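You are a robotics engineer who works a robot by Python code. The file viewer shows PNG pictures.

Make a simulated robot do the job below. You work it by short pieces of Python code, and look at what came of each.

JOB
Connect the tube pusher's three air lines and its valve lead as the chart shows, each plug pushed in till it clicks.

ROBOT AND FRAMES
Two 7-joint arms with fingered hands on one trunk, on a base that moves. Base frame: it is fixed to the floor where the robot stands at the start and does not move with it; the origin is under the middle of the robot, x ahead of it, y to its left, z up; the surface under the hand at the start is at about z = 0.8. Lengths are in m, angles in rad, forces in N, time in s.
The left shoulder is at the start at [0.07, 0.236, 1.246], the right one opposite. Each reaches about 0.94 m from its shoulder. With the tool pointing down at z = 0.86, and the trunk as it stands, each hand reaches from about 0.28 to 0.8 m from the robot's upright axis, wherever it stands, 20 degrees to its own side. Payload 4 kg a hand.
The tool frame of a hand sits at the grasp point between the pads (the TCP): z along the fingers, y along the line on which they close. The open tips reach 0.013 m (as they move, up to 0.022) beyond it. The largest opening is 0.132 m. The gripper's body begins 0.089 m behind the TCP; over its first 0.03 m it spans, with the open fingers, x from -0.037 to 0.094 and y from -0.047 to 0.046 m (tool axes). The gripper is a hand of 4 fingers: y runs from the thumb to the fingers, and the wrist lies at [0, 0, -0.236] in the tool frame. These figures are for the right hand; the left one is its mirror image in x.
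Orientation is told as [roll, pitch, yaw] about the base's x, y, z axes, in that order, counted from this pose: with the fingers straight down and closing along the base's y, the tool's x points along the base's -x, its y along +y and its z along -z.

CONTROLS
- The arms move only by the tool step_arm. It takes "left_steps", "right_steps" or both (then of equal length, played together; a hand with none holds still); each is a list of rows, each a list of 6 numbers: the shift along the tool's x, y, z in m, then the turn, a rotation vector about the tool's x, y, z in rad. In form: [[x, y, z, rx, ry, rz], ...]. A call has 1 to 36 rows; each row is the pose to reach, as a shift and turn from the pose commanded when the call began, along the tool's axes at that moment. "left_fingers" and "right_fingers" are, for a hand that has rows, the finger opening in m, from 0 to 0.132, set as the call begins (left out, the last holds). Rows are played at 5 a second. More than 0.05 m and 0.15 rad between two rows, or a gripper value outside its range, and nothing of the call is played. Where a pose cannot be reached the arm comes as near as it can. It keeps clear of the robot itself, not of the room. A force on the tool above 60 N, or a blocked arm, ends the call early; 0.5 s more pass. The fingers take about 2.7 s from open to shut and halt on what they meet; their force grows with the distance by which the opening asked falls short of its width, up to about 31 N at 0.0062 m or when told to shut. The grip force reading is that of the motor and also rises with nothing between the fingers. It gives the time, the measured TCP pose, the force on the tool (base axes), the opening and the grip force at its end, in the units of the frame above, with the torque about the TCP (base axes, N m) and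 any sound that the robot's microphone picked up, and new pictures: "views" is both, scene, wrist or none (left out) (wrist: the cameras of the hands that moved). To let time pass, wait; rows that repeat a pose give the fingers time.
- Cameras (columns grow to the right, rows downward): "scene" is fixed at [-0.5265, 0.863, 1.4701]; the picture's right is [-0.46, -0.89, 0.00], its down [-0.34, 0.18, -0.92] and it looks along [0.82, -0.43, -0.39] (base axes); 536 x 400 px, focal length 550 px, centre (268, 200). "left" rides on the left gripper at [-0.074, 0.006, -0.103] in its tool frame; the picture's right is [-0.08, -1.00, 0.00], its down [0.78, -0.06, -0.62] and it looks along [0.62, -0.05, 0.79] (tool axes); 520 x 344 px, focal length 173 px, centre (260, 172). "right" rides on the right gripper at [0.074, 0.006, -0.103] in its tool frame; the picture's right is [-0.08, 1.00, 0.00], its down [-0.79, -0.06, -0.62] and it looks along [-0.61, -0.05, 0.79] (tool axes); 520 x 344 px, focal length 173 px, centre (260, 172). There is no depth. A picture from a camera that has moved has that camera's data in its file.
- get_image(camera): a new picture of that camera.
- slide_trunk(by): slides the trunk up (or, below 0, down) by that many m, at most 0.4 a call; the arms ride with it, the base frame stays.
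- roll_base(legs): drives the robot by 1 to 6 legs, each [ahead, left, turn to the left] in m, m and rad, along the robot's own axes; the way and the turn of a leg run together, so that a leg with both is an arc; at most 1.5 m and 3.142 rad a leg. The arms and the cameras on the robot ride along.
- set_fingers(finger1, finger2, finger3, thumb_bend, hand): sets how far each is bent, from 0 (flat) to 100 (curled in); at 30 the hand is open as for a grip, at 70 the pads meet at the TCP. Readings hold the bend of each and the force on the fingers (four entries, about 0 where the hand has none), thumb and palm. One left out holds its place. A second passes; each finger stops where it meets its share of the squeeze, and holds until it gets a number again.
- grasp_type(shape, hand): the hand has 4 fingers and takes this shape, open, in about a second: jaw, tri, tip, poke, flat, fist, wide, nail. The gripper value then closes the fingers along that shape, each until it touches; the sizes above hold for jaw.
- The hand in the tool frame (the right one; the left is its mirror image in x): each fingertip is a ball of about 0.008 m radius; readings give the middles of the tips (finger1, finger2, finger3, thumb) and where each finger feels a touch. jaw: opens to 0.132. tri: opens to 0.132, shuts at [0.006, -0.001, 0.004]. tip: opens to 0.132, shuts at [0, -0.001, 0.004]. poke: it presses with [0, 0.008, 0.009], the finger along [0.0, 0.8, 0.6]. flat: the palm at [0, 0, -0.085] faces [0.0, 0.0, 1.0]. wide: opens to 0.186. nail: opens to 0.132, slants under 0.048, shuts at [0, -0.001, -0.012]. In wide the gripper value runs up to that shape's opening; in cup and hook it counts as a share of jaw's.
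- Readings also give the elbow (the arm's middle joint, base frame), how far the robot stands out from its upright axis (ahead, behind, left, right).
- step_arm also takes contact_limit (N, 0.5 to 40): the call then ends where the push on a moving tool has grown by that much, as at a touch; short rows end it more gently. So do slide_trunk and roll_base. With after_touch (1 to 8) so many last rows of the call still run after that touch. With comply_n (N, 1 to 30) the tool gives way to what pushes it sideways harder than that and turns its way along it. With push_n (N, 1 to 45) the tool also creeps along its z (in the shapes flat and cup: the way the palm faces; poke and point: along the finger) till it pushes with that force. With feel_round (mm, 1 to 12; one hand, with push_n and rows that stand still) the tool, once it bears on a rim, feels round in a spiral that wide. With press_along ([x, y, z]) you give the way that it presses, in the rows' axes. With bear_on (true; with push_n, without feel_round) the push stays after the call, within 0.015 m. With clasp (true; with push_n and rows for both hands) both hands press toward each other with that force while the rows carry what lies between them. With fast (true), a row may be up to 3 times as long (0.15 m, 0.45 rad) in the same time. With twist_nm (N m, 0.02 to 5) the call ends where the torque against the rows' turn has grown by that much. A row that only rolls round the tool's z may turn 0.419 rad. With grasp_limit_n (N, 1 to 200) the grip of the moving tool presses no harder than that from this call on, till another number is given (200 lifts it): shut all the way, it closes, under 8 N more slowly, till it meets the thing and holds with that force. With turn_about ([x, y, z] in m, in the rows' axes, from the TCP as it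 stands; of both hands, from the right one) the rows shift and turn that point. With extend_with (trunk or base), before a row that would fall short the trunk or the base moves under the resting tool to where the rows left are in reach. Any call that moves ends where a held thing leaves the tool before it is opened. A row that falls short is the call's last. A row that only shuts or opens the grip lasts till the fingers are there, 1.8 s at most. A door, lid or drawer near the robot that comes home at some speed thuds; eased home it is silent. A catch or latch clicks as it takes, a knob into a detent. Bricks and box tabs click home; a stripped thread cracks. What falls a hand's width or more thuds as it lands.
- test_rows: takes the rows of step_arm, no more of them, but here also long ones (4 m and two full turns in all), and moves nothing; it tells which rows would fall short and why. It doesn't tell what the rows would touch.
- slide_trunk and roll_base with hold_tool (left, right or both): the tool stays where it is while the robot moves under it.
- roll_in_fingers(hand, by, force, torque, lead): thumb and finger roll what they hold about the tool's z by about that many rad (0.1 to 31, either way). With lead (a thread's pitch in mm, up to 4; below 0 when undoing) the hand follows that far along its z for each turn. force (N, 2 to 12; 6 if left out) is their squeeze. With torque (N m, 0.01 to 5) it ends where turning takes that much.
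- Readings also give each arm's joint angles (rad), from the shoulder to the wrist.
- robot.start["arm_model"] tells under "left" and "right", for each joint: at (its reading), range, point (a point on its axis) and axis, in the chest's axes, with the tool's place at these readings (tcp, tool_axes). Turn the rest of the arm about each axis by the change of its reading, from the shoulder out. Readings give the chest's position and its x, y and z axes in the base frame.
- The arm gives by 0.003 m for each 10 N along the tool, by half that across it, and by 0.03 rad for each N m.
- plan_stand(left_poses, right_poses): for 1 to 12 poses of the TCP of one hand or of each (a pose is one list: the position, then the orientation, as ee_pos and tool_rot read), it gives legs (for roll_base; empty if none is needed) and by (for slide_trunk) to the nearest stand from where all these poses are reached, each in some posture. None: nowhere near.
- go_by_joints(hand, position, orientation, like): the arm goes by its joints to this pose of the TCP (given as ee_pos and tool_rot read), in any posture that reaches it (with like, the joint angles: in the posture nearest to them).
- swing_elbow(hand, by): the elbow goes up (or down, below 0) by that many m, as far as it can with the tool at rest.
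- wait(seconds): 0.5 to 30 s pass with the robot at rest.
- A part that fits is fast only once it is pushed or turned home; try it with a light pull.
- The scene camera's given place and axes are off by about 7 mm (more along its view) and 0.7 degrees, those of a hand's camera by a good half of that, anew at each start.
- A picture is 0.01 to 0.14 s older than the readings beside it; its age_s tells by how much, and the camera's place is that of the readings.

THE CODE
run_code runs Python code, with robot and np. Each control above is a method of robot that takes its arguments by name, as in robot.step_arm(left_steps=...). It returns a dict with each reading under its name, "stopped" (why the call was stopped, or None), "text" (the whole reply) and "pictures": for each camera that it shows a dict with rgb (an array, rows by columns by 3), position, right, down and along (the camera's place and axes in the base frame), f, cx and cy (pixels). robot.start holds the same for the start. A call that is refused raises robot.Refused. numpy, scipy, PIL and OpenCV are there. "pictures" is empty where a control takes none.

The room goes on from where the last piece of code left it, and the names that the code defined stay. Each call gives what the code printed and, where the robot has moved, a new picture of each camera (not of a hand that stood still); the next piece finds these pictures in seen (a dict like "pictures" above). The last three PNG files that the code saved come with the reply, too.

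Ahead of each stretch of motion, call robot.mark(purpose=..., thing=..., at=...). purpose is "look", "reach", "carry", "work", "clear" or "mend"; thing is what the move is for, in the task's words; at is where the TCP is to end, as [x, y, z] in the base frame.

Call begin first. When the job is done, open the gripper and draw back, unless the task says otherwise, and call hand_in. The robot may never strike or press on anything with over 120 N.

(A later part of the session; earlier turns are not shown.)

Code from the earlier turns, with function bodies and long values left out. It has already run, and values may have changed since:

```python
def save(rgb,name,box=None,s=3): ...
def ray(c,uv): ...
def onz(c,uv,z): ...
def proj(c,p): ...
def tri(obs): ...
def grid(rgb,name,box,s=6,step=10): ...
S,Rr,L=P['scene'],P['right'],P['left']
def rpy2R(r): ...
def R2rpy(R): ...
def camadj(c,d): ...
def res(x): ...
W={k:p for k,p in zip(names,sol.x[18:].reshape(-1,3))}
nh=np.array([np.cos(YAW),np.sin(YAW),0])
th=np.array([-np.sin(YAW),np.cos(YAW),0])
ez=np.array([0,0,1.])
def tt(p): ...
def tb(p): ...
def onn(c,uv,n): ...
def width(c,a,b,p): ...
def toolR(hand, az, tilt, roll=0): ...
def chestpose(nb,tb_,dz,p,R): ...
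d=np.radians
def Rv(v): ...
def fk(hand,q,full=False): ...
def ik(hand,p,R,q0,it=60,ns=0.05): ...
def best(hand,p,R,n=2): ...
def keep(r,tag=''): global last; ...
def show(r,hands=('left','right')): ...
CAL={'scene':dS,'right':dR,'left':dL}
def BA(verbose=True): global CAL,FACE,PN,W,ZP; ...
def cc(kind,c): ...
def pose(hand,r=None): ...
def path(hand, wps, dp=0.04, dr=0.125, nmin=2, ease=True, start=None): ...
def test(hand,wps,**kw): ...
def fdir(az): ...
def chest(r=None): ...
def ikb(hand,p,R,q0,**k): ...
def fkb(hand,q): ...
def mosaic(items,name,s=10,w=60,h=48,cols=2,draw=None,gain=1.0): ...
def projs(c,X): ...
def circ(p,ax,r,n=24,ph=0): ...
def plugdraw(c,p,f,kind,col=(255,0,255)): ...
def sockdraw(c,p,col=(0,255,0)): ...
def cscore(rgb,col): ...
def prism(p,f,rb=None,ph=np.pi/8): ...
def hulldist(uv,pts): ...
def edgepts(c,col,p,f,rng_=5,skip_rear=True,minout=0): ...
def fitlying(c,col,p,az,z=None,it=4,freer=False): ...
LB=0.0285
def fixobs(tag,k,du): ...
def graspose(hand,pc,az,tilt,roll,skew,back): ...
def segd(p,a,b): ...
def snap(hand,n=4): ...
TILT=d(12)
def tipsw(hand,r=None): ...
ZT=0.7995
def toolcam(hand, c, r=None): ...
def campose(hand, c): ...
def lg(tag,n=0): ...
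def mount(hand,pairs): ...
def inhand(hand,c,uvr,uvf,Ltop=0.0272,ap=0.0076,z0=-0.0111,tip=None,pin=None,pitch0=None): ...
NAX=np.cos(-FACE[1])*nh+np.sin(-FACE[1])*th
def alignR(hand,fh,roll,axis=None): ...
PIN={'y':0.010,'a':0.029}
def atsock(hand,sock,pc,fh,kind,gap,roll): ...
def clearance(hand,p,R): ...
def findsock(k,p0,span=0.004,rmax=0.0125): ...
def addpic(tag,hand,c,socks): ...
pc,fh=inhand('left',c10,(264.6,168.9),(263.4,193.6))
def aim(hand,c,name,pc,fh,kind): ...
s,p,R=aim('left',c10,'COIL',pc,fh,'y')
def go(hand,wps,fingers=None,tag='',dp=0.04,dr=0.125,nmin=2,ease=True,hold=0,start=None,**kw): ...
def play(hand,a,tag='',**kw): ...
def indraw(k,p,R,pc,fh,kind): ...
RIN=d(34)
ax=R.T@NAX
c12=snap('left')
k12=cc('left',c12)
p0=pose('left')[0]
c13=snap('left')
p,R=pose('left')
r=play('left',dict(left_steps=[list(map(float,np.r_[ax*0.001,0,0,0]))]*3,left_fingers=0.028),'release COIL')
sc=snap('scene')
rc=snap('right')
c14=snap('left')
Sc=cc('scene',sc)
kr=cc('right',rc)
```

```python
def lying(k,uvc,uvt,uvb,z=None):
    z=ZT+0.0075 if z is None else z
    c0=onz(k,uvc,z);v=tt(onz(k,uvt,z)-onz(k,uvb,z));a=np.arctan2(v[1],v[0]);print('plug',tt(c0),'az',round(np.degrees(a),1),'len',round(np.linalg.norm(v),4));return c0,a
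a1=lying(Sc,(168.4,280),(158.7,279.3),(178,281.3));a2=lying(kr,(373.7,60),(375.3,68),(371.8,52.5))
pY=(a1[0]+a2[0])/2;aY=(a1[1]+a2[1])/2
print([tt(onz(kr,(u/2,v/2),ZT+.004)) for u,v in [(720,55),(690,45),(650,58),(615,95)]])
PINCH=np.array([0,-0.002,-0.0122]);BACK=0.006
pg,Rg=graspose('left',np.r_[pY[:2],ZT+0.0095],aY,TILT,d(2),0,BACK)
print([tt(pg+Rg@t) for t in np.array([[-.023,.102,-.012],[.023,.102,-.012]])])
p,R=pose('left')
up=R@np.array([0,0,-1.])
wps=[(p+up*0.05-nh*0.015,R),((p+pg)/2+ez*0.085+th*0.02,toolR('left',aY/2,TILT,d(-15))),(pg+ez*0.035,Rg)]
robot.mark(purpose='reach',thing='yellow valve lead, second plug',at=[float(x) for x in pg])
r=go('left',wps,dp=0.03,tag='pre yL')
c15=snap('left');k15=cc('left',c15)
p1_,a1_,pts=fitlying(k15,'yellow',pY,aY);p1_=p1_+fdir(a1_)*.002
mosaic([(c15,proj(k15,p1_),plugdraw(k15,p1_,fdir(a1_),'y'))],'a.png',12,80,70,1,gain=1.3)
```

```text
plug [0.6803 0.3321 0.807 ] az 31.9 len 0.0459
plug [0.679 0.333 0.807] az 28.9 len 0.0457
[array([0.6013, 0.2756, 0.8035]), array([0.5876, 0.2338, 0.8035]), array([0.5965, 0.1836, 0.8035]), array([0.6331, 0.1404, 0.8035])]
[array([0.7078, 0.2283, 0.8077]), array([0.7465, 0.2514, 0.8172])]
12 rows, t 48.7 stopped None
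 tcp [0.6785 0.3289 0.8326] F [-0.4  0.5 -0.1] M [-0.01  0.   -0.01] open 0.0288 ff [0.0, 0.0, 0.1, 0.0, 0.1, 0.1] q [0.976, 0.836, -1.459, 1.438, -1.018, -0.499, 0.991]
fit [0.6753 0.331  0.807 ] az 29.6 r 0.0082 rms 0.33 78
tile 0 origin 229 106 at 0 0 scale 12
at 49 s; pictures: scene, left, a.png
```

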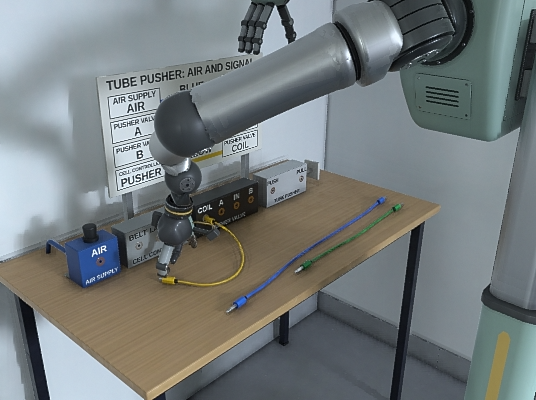

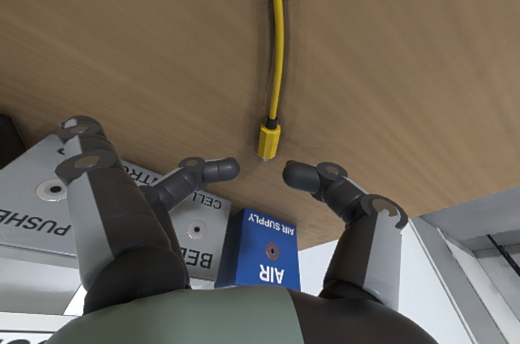

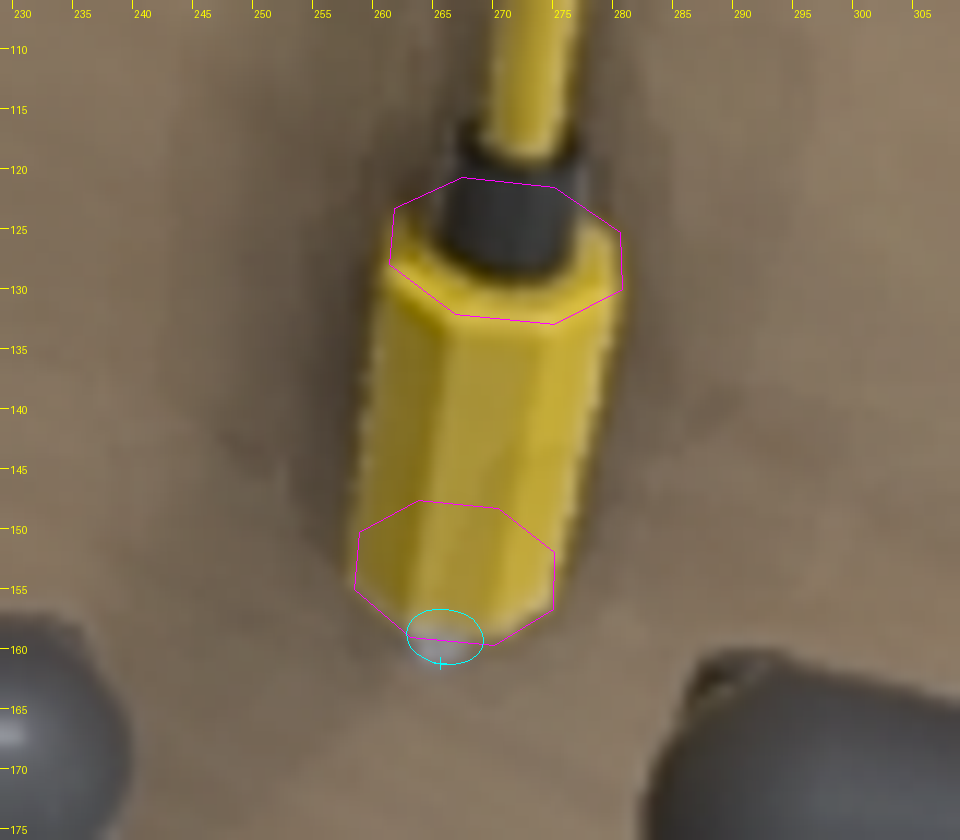

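```python
addpic('L15','left',c15,['AIR','BELT','PUSHER'])
def setdown(hand,c,pl,azl,roll=2,back=0.006,lat=0,tilt=None,opening=None,thing='',skew=0):
    side=np.cross(ez,fdir(azl))
    pg,Rg=graspose(hand,np.r_[pl[:2],ZT+0.0095]+side*lat,azl,TILT if tilt is None else tilt,d(roll),d(skew),back)
    r=go(hand,[(pg+ez*0.002,Rg)],dp=0.012,start=campose(hand,c),tag='down',fingers=opening)
    r=play(hand,{hand+'_steps':[[0]*6]*4},'touch',push_n=3)
    print([tt(t) for t in tipsw(hand)])
    return r
def shut(hand):
    r=play(hand,{hand+'_steps':[[0]*6]*5,hand+'_fingers':0.0},'shut',push_n=3,grasp_limit_n=8)
    print(r[hand+'_fingertips'],r[hand+'_bend']);print([tt(t) for t in tipsw(hand)]);return r
r=setdown('left',c15,p1_,a1_)
c16=snap('left')
if tipsw('left')[[1,3],2].max()<0.812:shut('left')
c17=snap('left')
mosaic([(c16,(266,175)),(c17,(266,175))],'a.png',10,75,70,2,gain=1.5)
```

```text
AIR off mm [ 0.   0.9 -1.3] px [272.6 251. ] q 0.21
BELT off mm [ 0.   1.6 -1.4] px [197.  229.5] q 0.16
PUSHER off mm [-0.  -0.1 -1.8] px [ 55.7 189.4] q 0.32
5 rows, t 50.1 stopped None
 tcp [0.6742 0.3293 0.7991] F [-0.3 -0.5 -0.2] M [-0.02  0.02  0.02] open 0.0288 ff [0.0, 0.0, 0.0, 0.0, 0.0, 0.0] q [0.929, 0.803, -1.478, 1.361, -0.93, -0.492, 0.923]
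4 rows, t 51.2 stopped None
 tcp [0.6746 0.3301 0.7968] F [-0.7  0.2  3.2] M [0.02 0.06 0.04] open 0.0289 ff [0.0, 0.0, 0.1, 0.1, 2.6, 0.1] q [0.927, 0.799, -1.48, 1.351, -0.925, -0.489, 0.916]
 meanF [-0.3  0.4  0.9]
 touch [None, None, None, [-0.0055, -0.0208, -0.0041]]
[array([0.7044, 0.2286, 0.8072]), array([0.6842, 0.3099, 0.8087]), array([0.743 , 0.2529, 0.8154]), array([0.6603, 0.3505, 0.8092])]
5 rows, t 53.5 stopped None
 tcp [0.6759 0.3291 0.8007] F [ 0.5 -3.1  5.4] M [-0.52 -0.17  0.02] open 0.0098 ff [5.4, 6.5, 0.0, 0.1, 6.6, 0.1] q [0.923, 0.81, -1.473, 1.361, -0.913, -0.476, 0.913]
 meanF [ 0.6 -1.6  4.1]
 touch [[-0.0239, 0.0948, 0.0001], [-0.0001, 0.0053, -0.0111], None, [-0.0006, -0.0093, -0.0135]]
[[-0.0226, 0.0951, -0.0059], [-0.0002, 0.0108, -0.0115], [0.0233, 0.0843, 0.0011], [-0.0006, -0.0174, -0.0129]] [8.0, 73.0, 18.0, 55.0]
[array([0.7033, 0.2353, 0.807 ]), array([0.6788, 0.319 , 0.8125]), array([0.738 , 0.268 , 0.8089]), array([0.6641, 0.3431, 0.8122])]
tile 0 origin 228 140 at 0 0 scale 10
tile 1 origin 228 140 at 750 0 scale 10
at 54 s; pictures: scene, left, a.png
```

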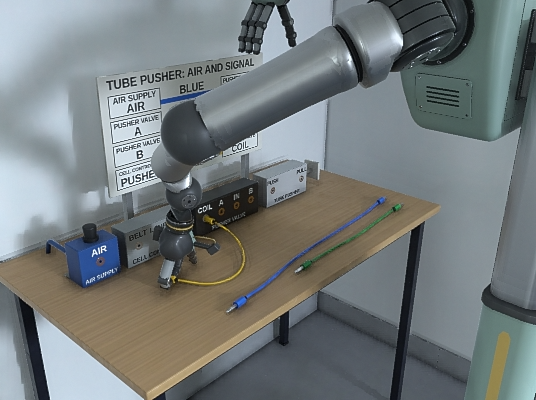

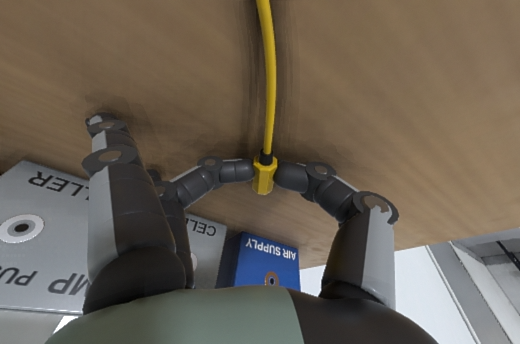

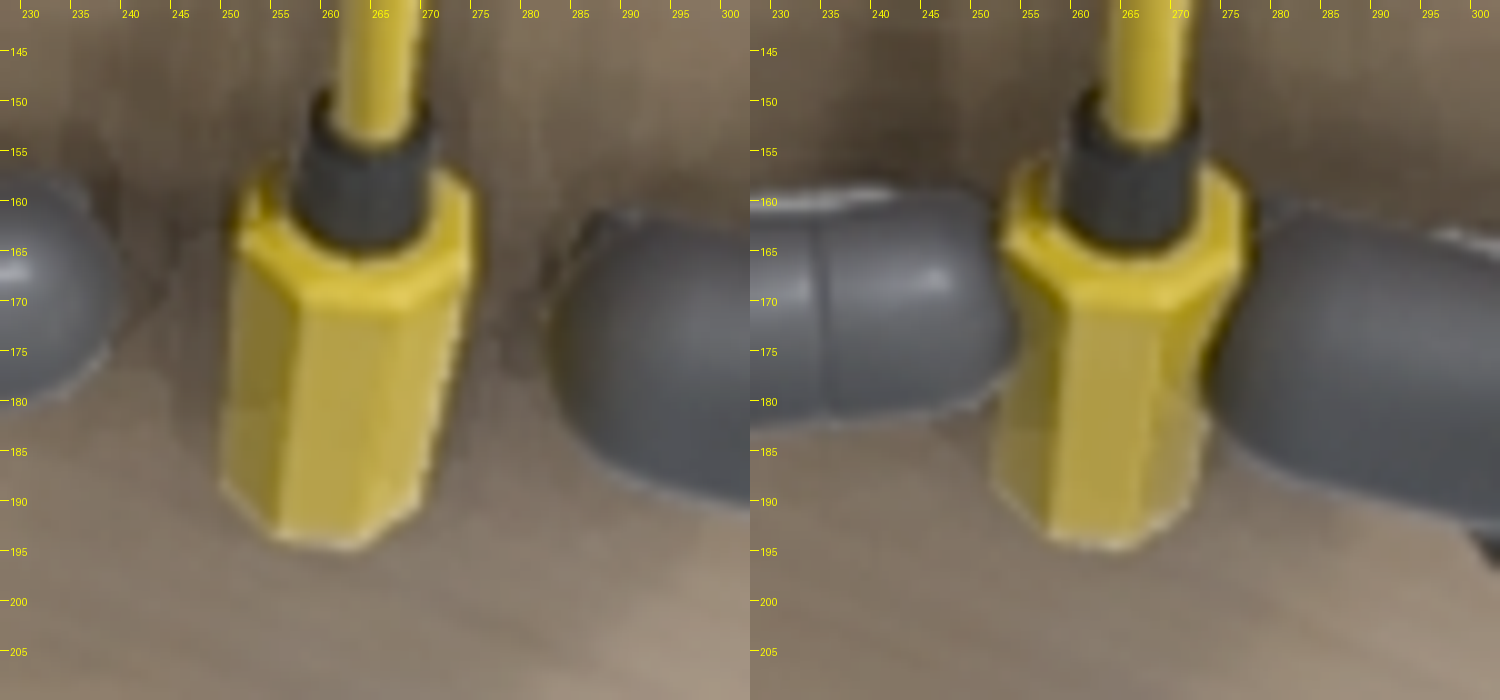

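```python
BA(False)
def liftup(hand,h=0.035,dv=None):
    p,R=pose(hand)
    r=go(hand,[(p+ez*h+(0 if dv is None else dv),R)],fingers=0.0,tag='lift',dp=0.010,grasp_limit_n=200,hold=1)
    r=keep(robot.set_fingers(hand=hand,finger1=0,finger3=0),'spread');print(r[hand+'_finger forces'],r[hand+'_fingertips'])
    return r
robot.mark(purpose='carry',thing='yellow valve lead, plug to PUSHER',at=[float(x) for x in W['PUSHER']-nh*0.06])
liftup('left')
pc,fh=inhand('left',c17,(264.7,171.0),(262.1,194.7))
if min(np.array(last['left_finger forces'])[[1,4]])>8:
    ps,Rs=atsock('left',W['PUSHER'],pc,fh,'y',0.03,RIN);p,R=pose('left')
    wps=[((p+ps)/2+ez*0.025-nh*0.01,toolR('left',d(12),TILT,d(-22))),(ps,Rs)]
    r=go('left',wps,dp=0.025,tag='to PUSHER')
c18=snap('left');k18=cc('left',c18)
mosaic([(c18,(266,190),sockdraw(k18,W['PUSHER']))],'a.png',12,90,90,1,gain=1.3)
```

```text
7 rows, t 55.0 stopped None
 tcp [0.676  0.3278 0.8319] F [ 0.2  0.5 -0.7] M [-0.03 -0.01 -0.01] open 0.008 ff [0.1, 14.1, 0.0, 0.1, 14.0, 0.0] q [0.962, 0.84, -1.443, 1.443, -1.019, -0.506, 0.979]
 touch [None, [-0.0001, 0.0054, -0.0121], None, [0.0, -0.0088, -0.0122]]
[0.0, 14.2, 0.0, 0.1, 14.2, 0.1] [[-0.0232, 0.0881, -0.0001], [-0.0002, 0.0108, -0.0115], [0.0233, 0.1037, -0.0133], [0.0003, -0.0161, -0.0133]]
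in hand: centre [ 0.0048 -0.0015 -0.01  ] skew -1.3 tilt 12.6 res [-0.  0. -0.  0. -0.]
9 rows, t 58.3 stopped None
 tcp [0.7394 0.1983 0.8442] F [ 0.3  0.2 -0.4] M [ 0.03 -0.01 -0.02] open 0.0939 ff [0.0, 14.0, 0.0, 0.0, 14.2, 0.0] q [0.948, 0.724, -1.433, 1.143, -0.707, 0.195, 0.344]
 touch [None, [0.0002, 0.0056, -0.0117], None, [0.0002, -0.0081, -0.012]]
tile 0 origin 221 145 at 0 0 scale 12
at 58 s; pictures: scene, left, a.png
```

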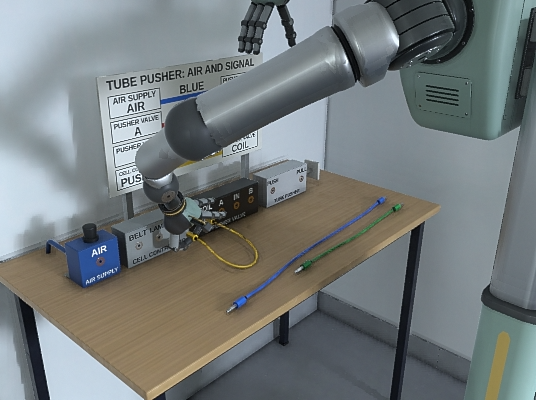

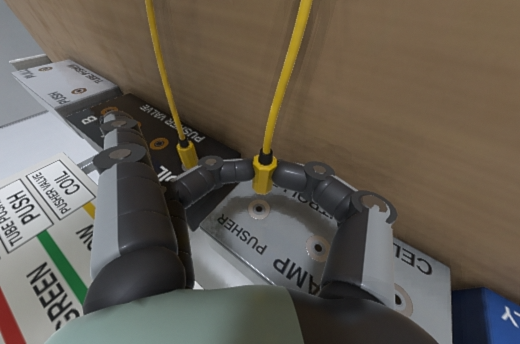

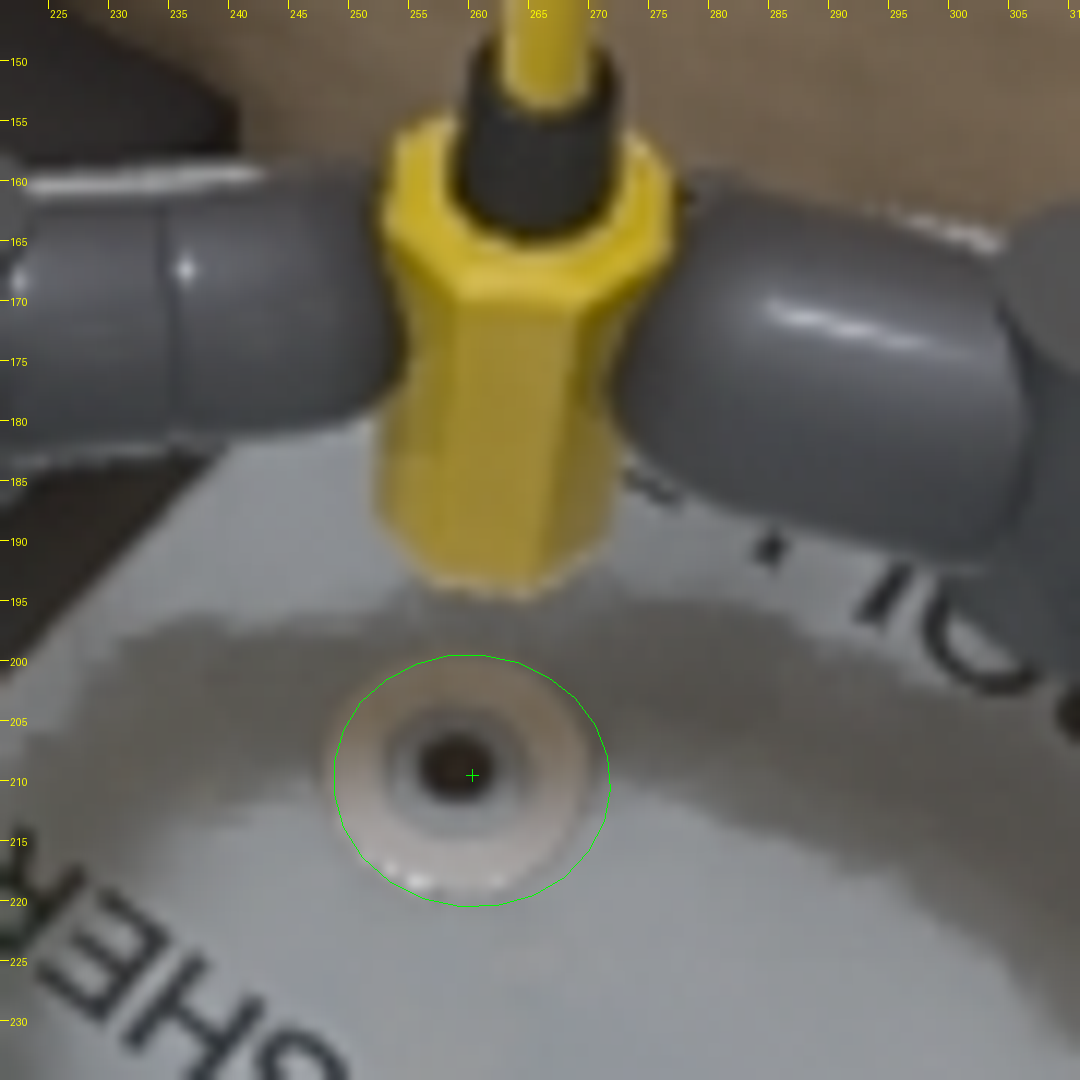

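```python
addpic('L18','left',c18,['PUSHER','LAMP','PUSH','IN']);BA(False);print(CAL['left'],FACE)
NAX=np.cos(-FACE[1])*nh+np.sin(-FACE[1])*th
pc,fh=inhand('left',c18,(264.2,170.7),(261.6,194.5))
s,p,R=aim('left',c18,'PUSHER',pc,fh,'y')
def closein(hand,s,p,R,pc,fh,kind,gap=0.005,roll=None,gain=1.3):
    pt,Rt=atsock(hand,s,pc,fh,kind,gap,RIN if roll is None else roll)
    r=go(hand,[(pt,Rt)],dp=0.009,start=(p,R),tag='close in',hold=1)
    return look(hand,s,pc,fh,kind,gain)
def look(hand,s,pc,fh,kind,gain=1.3):
    c=snap(hand);k=cc(hand,c);p,R=campose(hand,c);tip=p+R@(pc+fh*(LB/2+PIN[kind]))
    print('socket - tip',np.round(tt(s-tip)*1e3,1),'px sock',proj(k,s),'tip',proj(k,tip))
    mosaic([(c,(261,188),sockdraw(k,s)+indraw(k,p,R,pc,fh,kind))],'a.png',14,90,80,1,gain=gain)
    return c,k,p,R
c,k,p,R=closein('left',s,p,R,pc,fh,'y')
```

```text
PUSHER off mm [-0.  -1.6 -0.3] px [259.2 208.5] q 0.93
LAMP off mm [-0.  -0.9 -0.2] px [318.6 248. ] q 0.88
PUSH off mm [-0.  -0.9  0.7] px [79.1 90.9] q 0.57
IN off mm [0.  5.3 1.1] px [134.9 128. ] q 0.87
[-0.0007  0.0031  0.0004  0.005  -0.0072 -0.0034] [0.7951 0.0044 0.8503]
in hand: centre [ 0.0045 -0.0011 -0.0101] skew -1.2 tilt 12.6 res [-0.  0.  0.  0. -0.]
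socket - tip (along, left, up) mm [30.5 -1.5 -2. ] axis error deg [-0.1  0.3] q 0.93
6 rows, t 59.5 stopped None
 tcp [0.7645 0.1955 0.84  ] F [-0.6  0.2  0. ] M [-0.02  0.01  0.  ] open 0.0938 ff [0.1, 14.0, 0.0, 0.0, 14.2, 0.0] q [0.986, 0.639, -1.45, 0.988, -0.73, 0.258, 0.309]
 touch [None, [-0.0003, 0.0057, -0.0118], None, [-0.0003, -0.0092, -0.0125]]
socket - tip [ 4.7 -0.2  0.3] px sock [260.3054 196.7211] tip [260.9555 193.5546]
tile 0 origin 216 148 at 0 0 scale 14
at 60 s; pictures: scene, left, a.png
```

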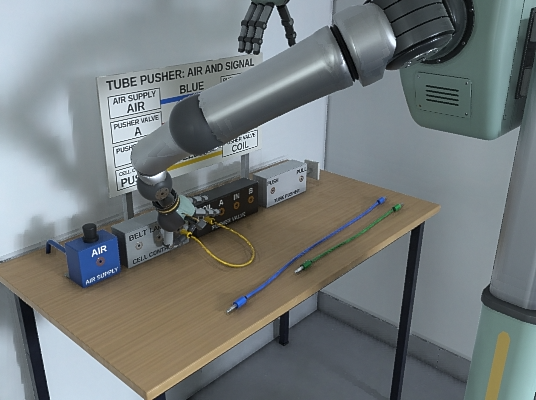

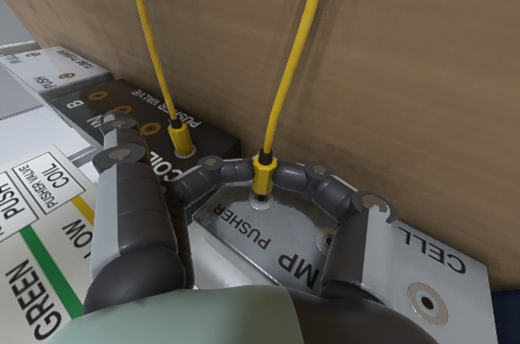

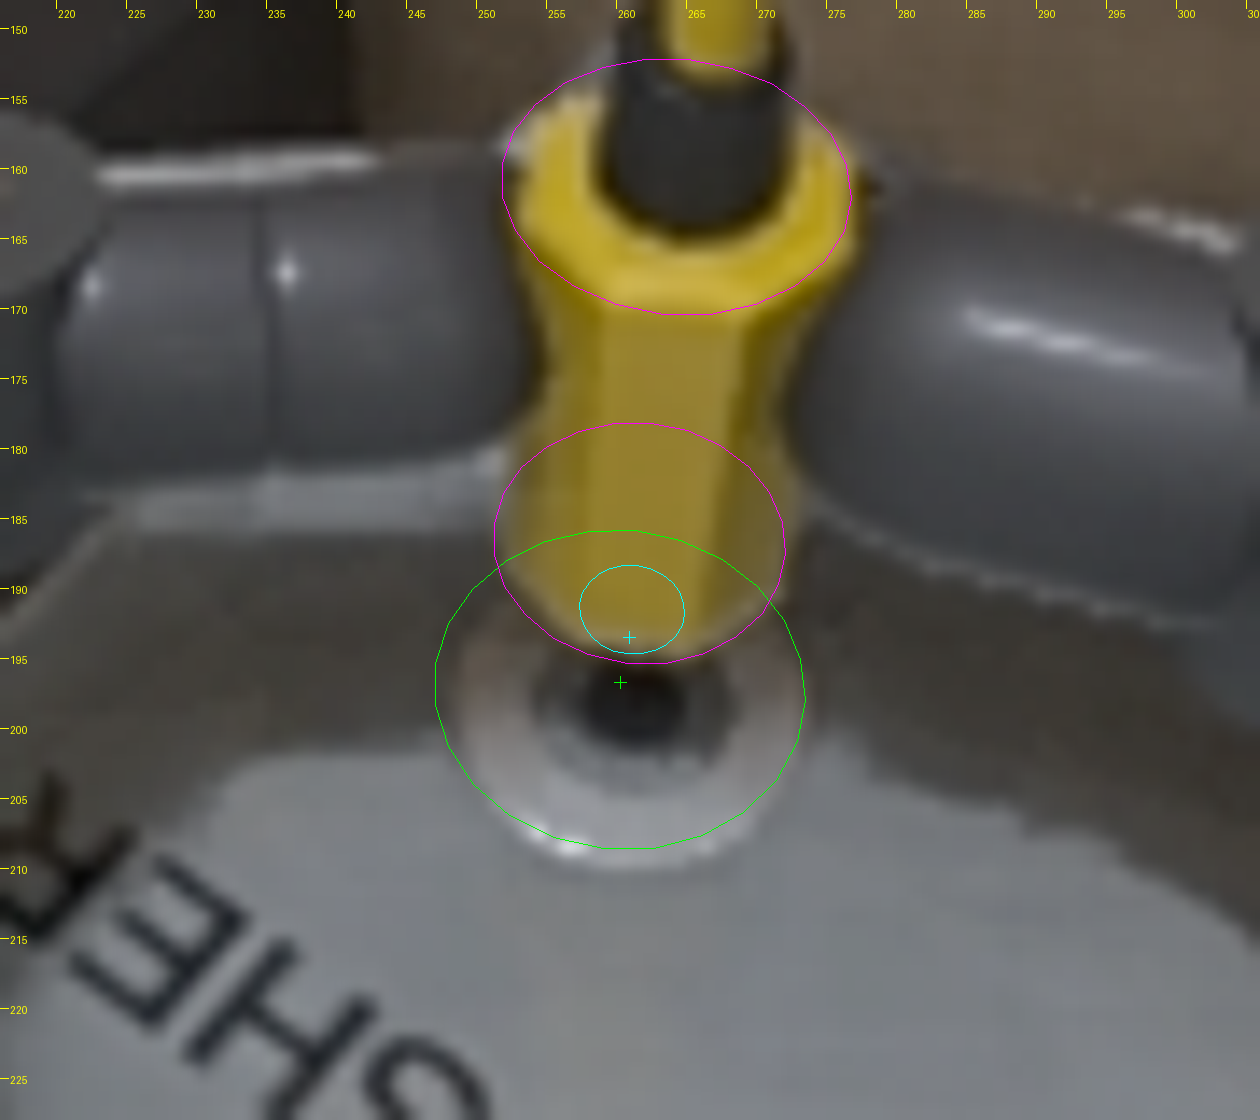

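```python
def feed(hand,R,fh,dy=0,dup=0,dist=0.016,step=0.0015,limit=6,name=''):
    up=-np.array([0,0,1.])+fh*fh[2];up/=np.linalg.norm(up);lat=np.array([0,dy,0])+up*dup;ax=R.T@NAX
    n=int(np.ceil(dist/step))
    rows=[list(map(float,np.r_[lat*min(1,(i+1)/1.5)+ax*i*step,0,0,0])) for i in range(n+1)]
    return play(hand,{hand+'_steps':rows},'feed '+name,contact_limit=limit)
def press(hand,R,n=15,rows=6,name='',**kw):
    return play(hand,{hand+'_steps':[[0]*6]*rows},'press '+name,push_n=n,press_along=[float(x) for x in R.T@NAX],**kw)
def pull(hand,R,name=''):
    return play(hand,{hand+'_steps':[[0]*6]*3},'pull '+name,push_n=3,press_along=[float(-x) for x in R.T@NAX])
robot.mark(purpose='work',thing='yellow valve lead, plug into PUSHER',at=[float(x) for x in p+NAX*0.014])
r=feed('left',R,fh,dy=-0.0003,dup=0.0011,name='PUSHER')
c,k,p,R=look('left',s,pc,fh,'y')
depth=-(s-(p+R@(pc+fh*(LB/2+PIN['y']))))@NAX
if depth>0.001:
    r=press('left',R,name='PUSHER')
    c,k,p,R=look('left',s,pc,fh,'y')
    if 'heard' in r['text']:r=pull('left',R,'PUSHER')
```

```text
12 rows, t 62.2 stopped stopped in row 11 (left hand): the force on the tool changed by as much as was asked; the commanded pose now lies on the row's line, as far along as the tool got
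 tcp [0.7732 0.1963 0.8403] F [-2.9 -0.2  0.6] M [ 0.05 -0.06  0.01] open 0.0939 ff [0.0, 15.1, 0.0, 0.0, 14.3, 0.0] q [1.002, 0.606, -1.461, 0.922, -0.742, 0.286, 0.293]
 touch [None, [0.0, 0.0058, -0.0108], None, [0.0002, -0.0087, -0.013]]
  > stopped in row 11 (left hand): the force on the tool changed by as much as was asked; the commanded pose now lies on the row's line, as far along as the tool got
socket - tip [-5.  -0.6 -1.2] px sock [261.5486 188.6697] tip [260.9555 193.5546]
tile 0 origin 216 148 at 0 0 scale 14
6 rows, t 63.7 stopped None
 tcp [0.7761 0.1957 0.8395] F [-17.    0.3   2.4] M [ 0.   -0.2   0.12] open 0.0939 ff [0.1, 16.6, 0.0, 0.0, 15.3, 0.0] q [1.012, 0.578, -1.471, 0.871, -0.752, 0.309, 0.283]
 meanF [-11.6   0.2   1.8]
 touch [None, [0.0, 0.0057, -0.0109], None, [-0.0002, -0.0086, -0.0133]]
socket - tip [-6.2 -1.5  1. ] px sock [259.0281 189.0966] tip [260.9555 193.5546]
tile 0 origin 216 148 at 0 0 scale 14
at 64 s; pictures: scene, left, a.png
```

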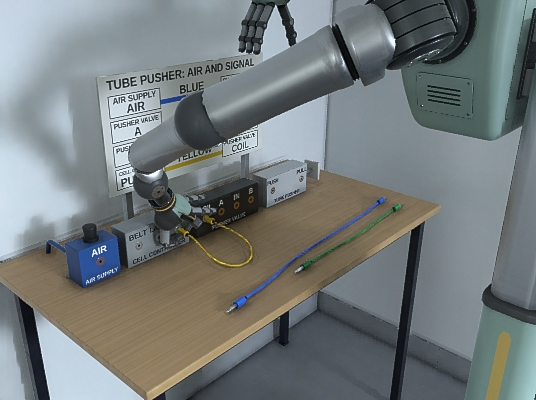

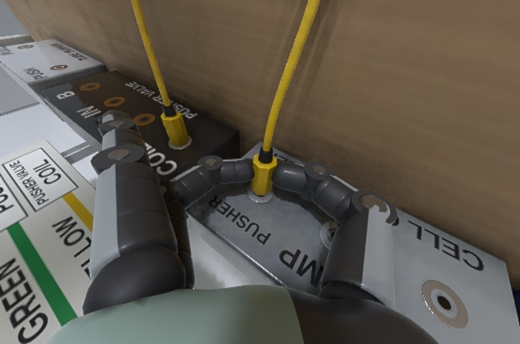

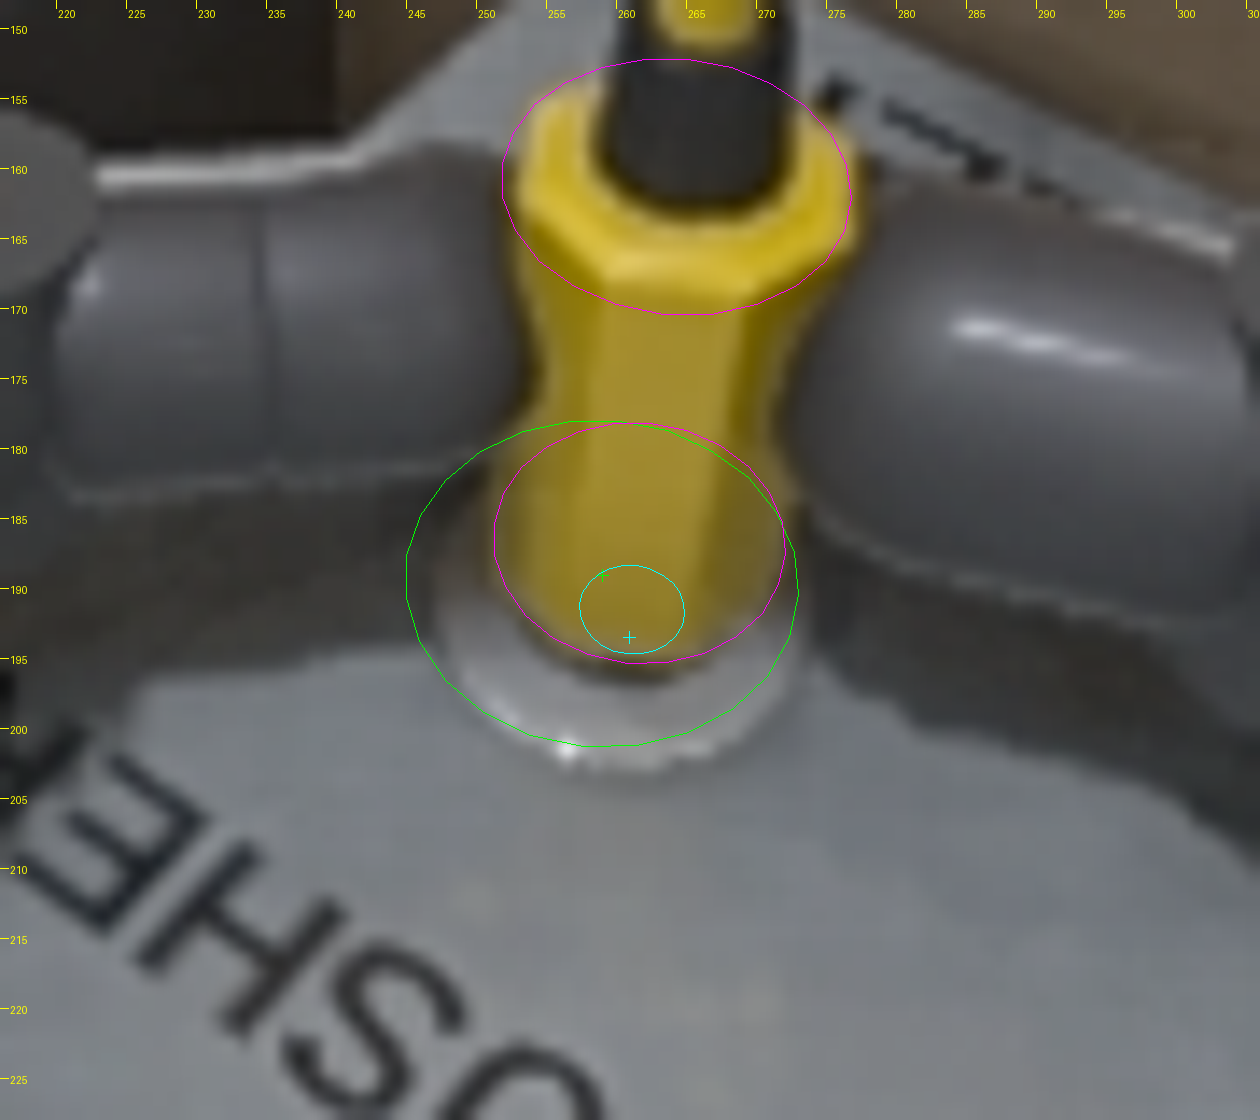

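```python
up=-np.array([0,0,1.])+fh*fh[2];up/=np.linalg.norm(up)
rows=[list(map(float,np.r_[up*0.0012*min(1,(i+1)/2),0,0,0])) for i in range(6)]
r=play('left',dict(left_steps=rows),'press PUSHER',push_n=20,press_along=[float(x) for x in R.T@NAX])
c,k,p,R=look('left',s,pc,fh,'y')
```

```text
6 rows, t 65.0 stopped None
 tcp [0.7815 0.1962 0.8408] F [-21.4   0.2   3.5] M [ 0.03 -0.16  0.14] open 0.0938 ff [0.1, 17.3, 0.0, 0.1, 15.7, 0.1] q [1.023, 0.559, -1.478, 0.833, -0.759, 0.328, 0.276]
 meanF [-16.7  -0.1   3. ]
 touch [None, [-0.0005, 0.0053, -0.0109], None, [0.0004, -0.0087, -0.0134]]
  > heard: snap
socket - tip [-11.8  -1.3   1.5] px sock [259.2744 185.4239] tip [260.9555 193.5546]
tile 0 origin 216 148 at 0 0 scale 14
at 65 s; pictures: scene, left, a.png
```

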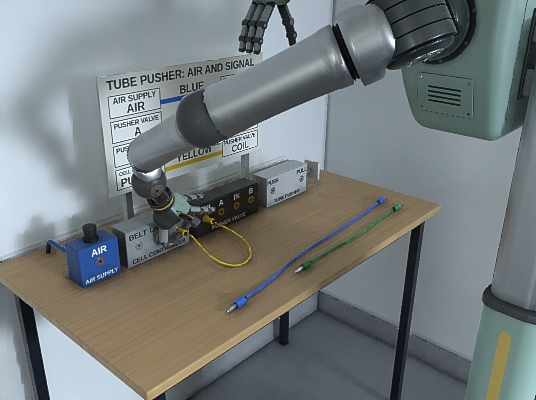

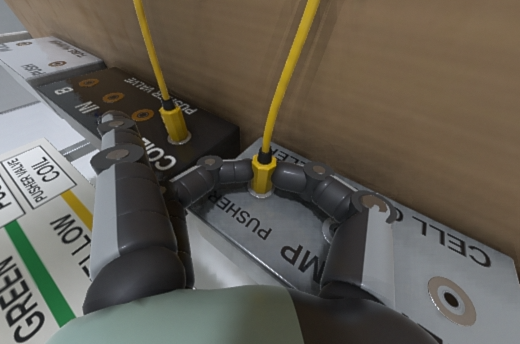

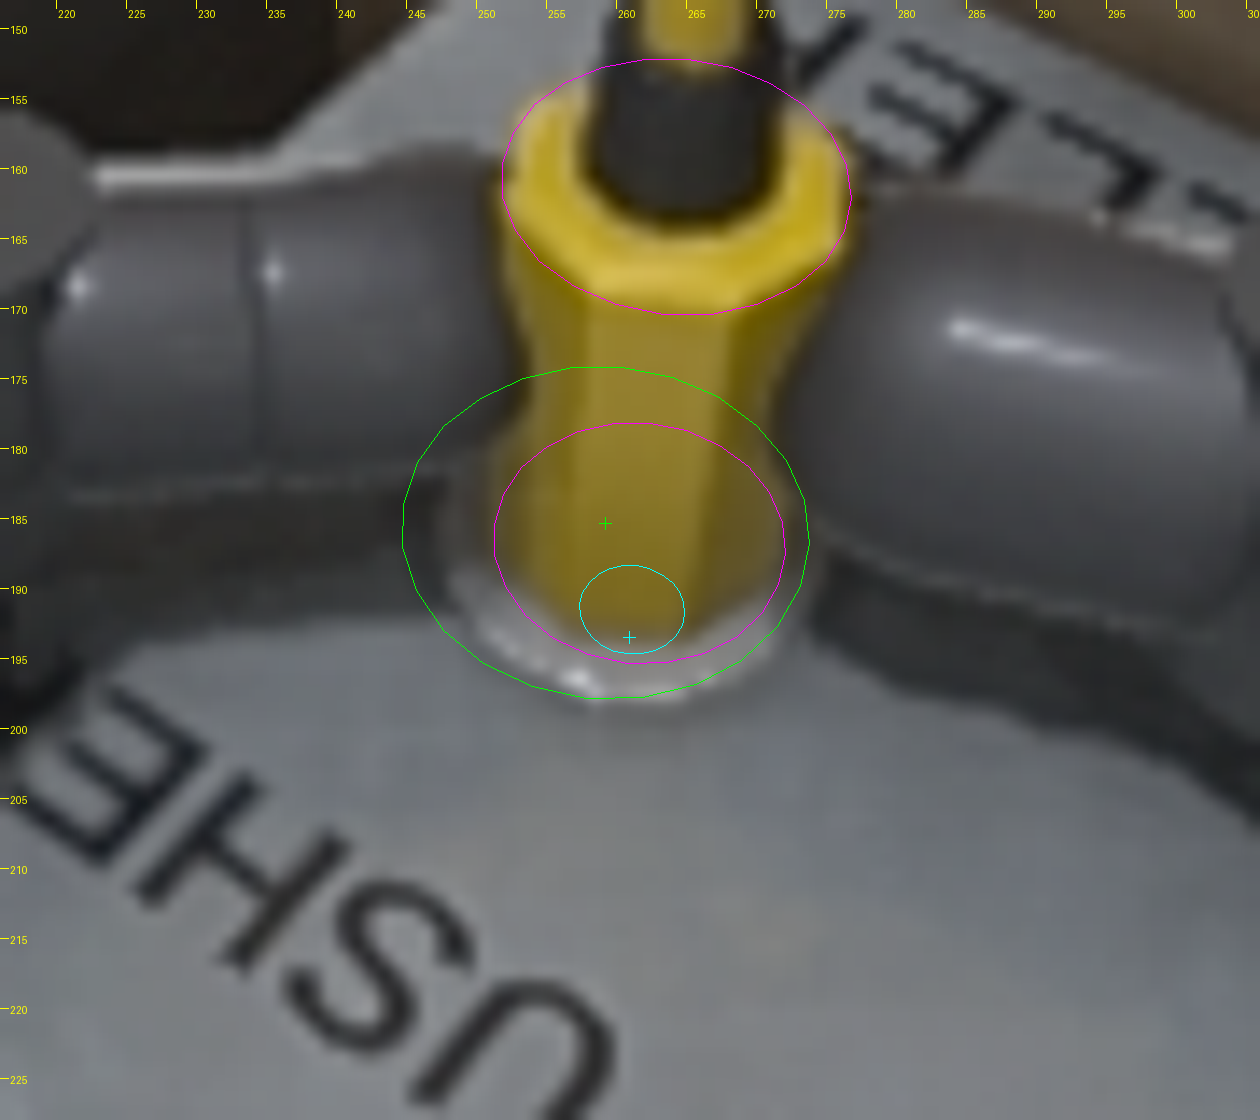

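```python
def pull(hand,name='',want=3.5,kk=2400):
    p,R=pose(hand);F=-np.array(last[hand+'_wrist_force'])@NAX;dist=(F+want)/kk;ax=R.T@NAX
    rows=[list(map(float,np.r_[-ax*dist*x,0,0,0])) for x in (.4,.75,.93,1,1)]
    r=play(hand,{hand+'_steps':rows},'pull '+name);print(' drew back',round(dist*1e3,1),'moved',np.round(tt(pose(hand)[0]-p)*1e3,1));return r
r=pull('left','PUSHER')
c,k,p,R=look('left',s,pc,fh,'y')
```

```text
5 rows, t 66.7 stopped None
 tcp [0.7797 0.1972 0.8425] F [ 2.4 -1.   0.9] M [-0.    0.02  0.  ] open 0.0944 ff [0.0, 14.3, 0.0, 0.0, 13.0, 0.1] q [1.011, 0.593, -1.461, 0.895, -0.749, 0.298, 0.284]
 touch [None, [-0.0001, 0.0059, -0.0108], None, [0.0008, -0.009, -0.0128]]
 drew back 10.4 moved [-1.7  1.1  1.7]
socket - tip [-9.7 -0.8 -1.4] px sock [261.7164 184.9669] tip [260.9555 193.5546]
tile 0 origin 216 148 at 0 0 scale 14
at 67 s; pictures: scene, a.png
```

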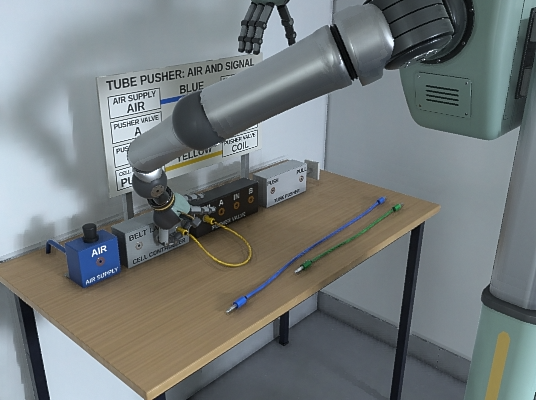

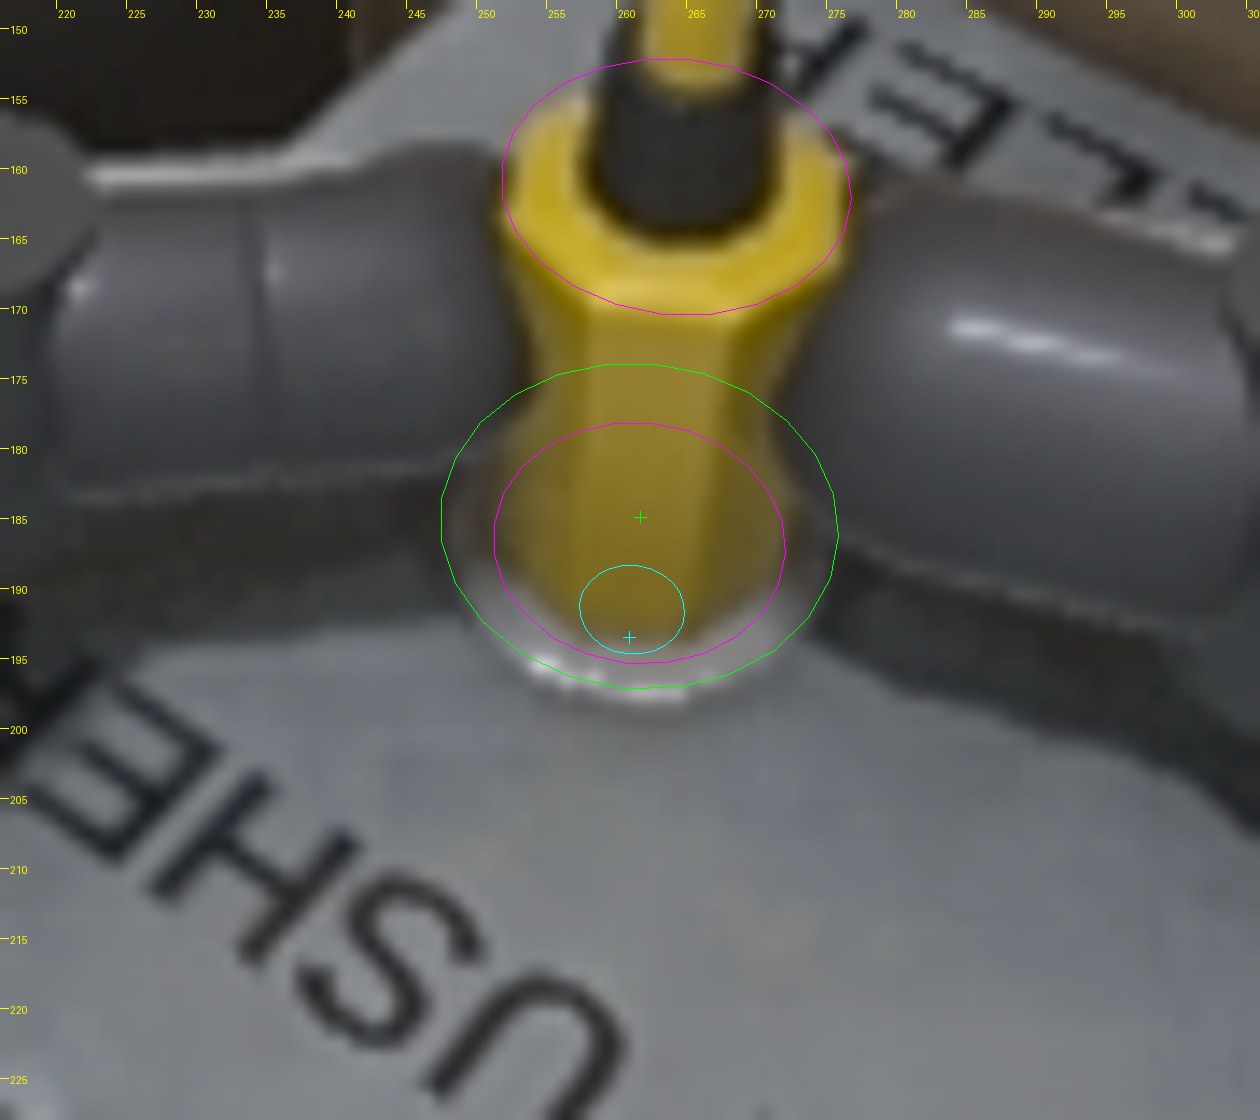

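```python
def release(hand,thing,opening=0.028):
    p,R=pose(hand);F=np.array(last[hand+'_wrist_force'])@NAX
    robot.mark(purpose='clear',thing=thing,at=[float(x) for x in p+R@np.array([0,0,-.05])])
    return play(hand,{hand+'_steps':[list(map(float,np.r_[R.T@NAX*max(F,0)/2400,0,0,0]))]*3,hand+'_fingers':opening},'release')
release('left','yellow valve lead, plug in PUSHER')
p,R=pose('left');park=tb((0.56,0.40,1.07))
robot.mark(purpose='clear',thing='yellow valve lead, plug in PUSHER',at=[float(x) for x in park])
r=go('left',[(p+R@np.array([0,0,-.06])-nh*.02,R),(park,toolR('left',d(45),TILT,0))],dp=0.035,tag='park left')
sc=snap('scene');rc=snap('right')
grid(sc['rgb'],'a.png',(200,130,400,400),4)
grid(rc['rgb'],'b.png',(60,110,300,260),6)
grid(Rr['rgb'],'c.png',(160,170,350,300),7)
```

```text
3 rows, t 67.9 stopped None
 tcp [0.7789 0.1982 0.841 ] F [-0.8 -0.5 -0.5] M [ 0.06 -0.    0.01] open 0.0271 ff [0.0, 0.0, 0.0, 0.0, 0.1, 0.0] q [1.011, 0.59, -1.463, 0.887, -0.75, 0.302, 0.283]
 meanF [ 0.6 -0.1  0.7]
13 rows, t 71.1 stopped None
 tcp [0.5598 0.3996 1.0683] F [-0.1 -0.1  0.8] M [0.01 0.02 0.02] open 0.0282 ff [0.0, 0.0, 0.0, 0.0, 0.0, 0.0] q [1.792, 1.285, -1.883, 2.168, -1.466, -0.211, 1.669]
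at 71 s; pictures: scene, left, a.png, b.png, c.png
```

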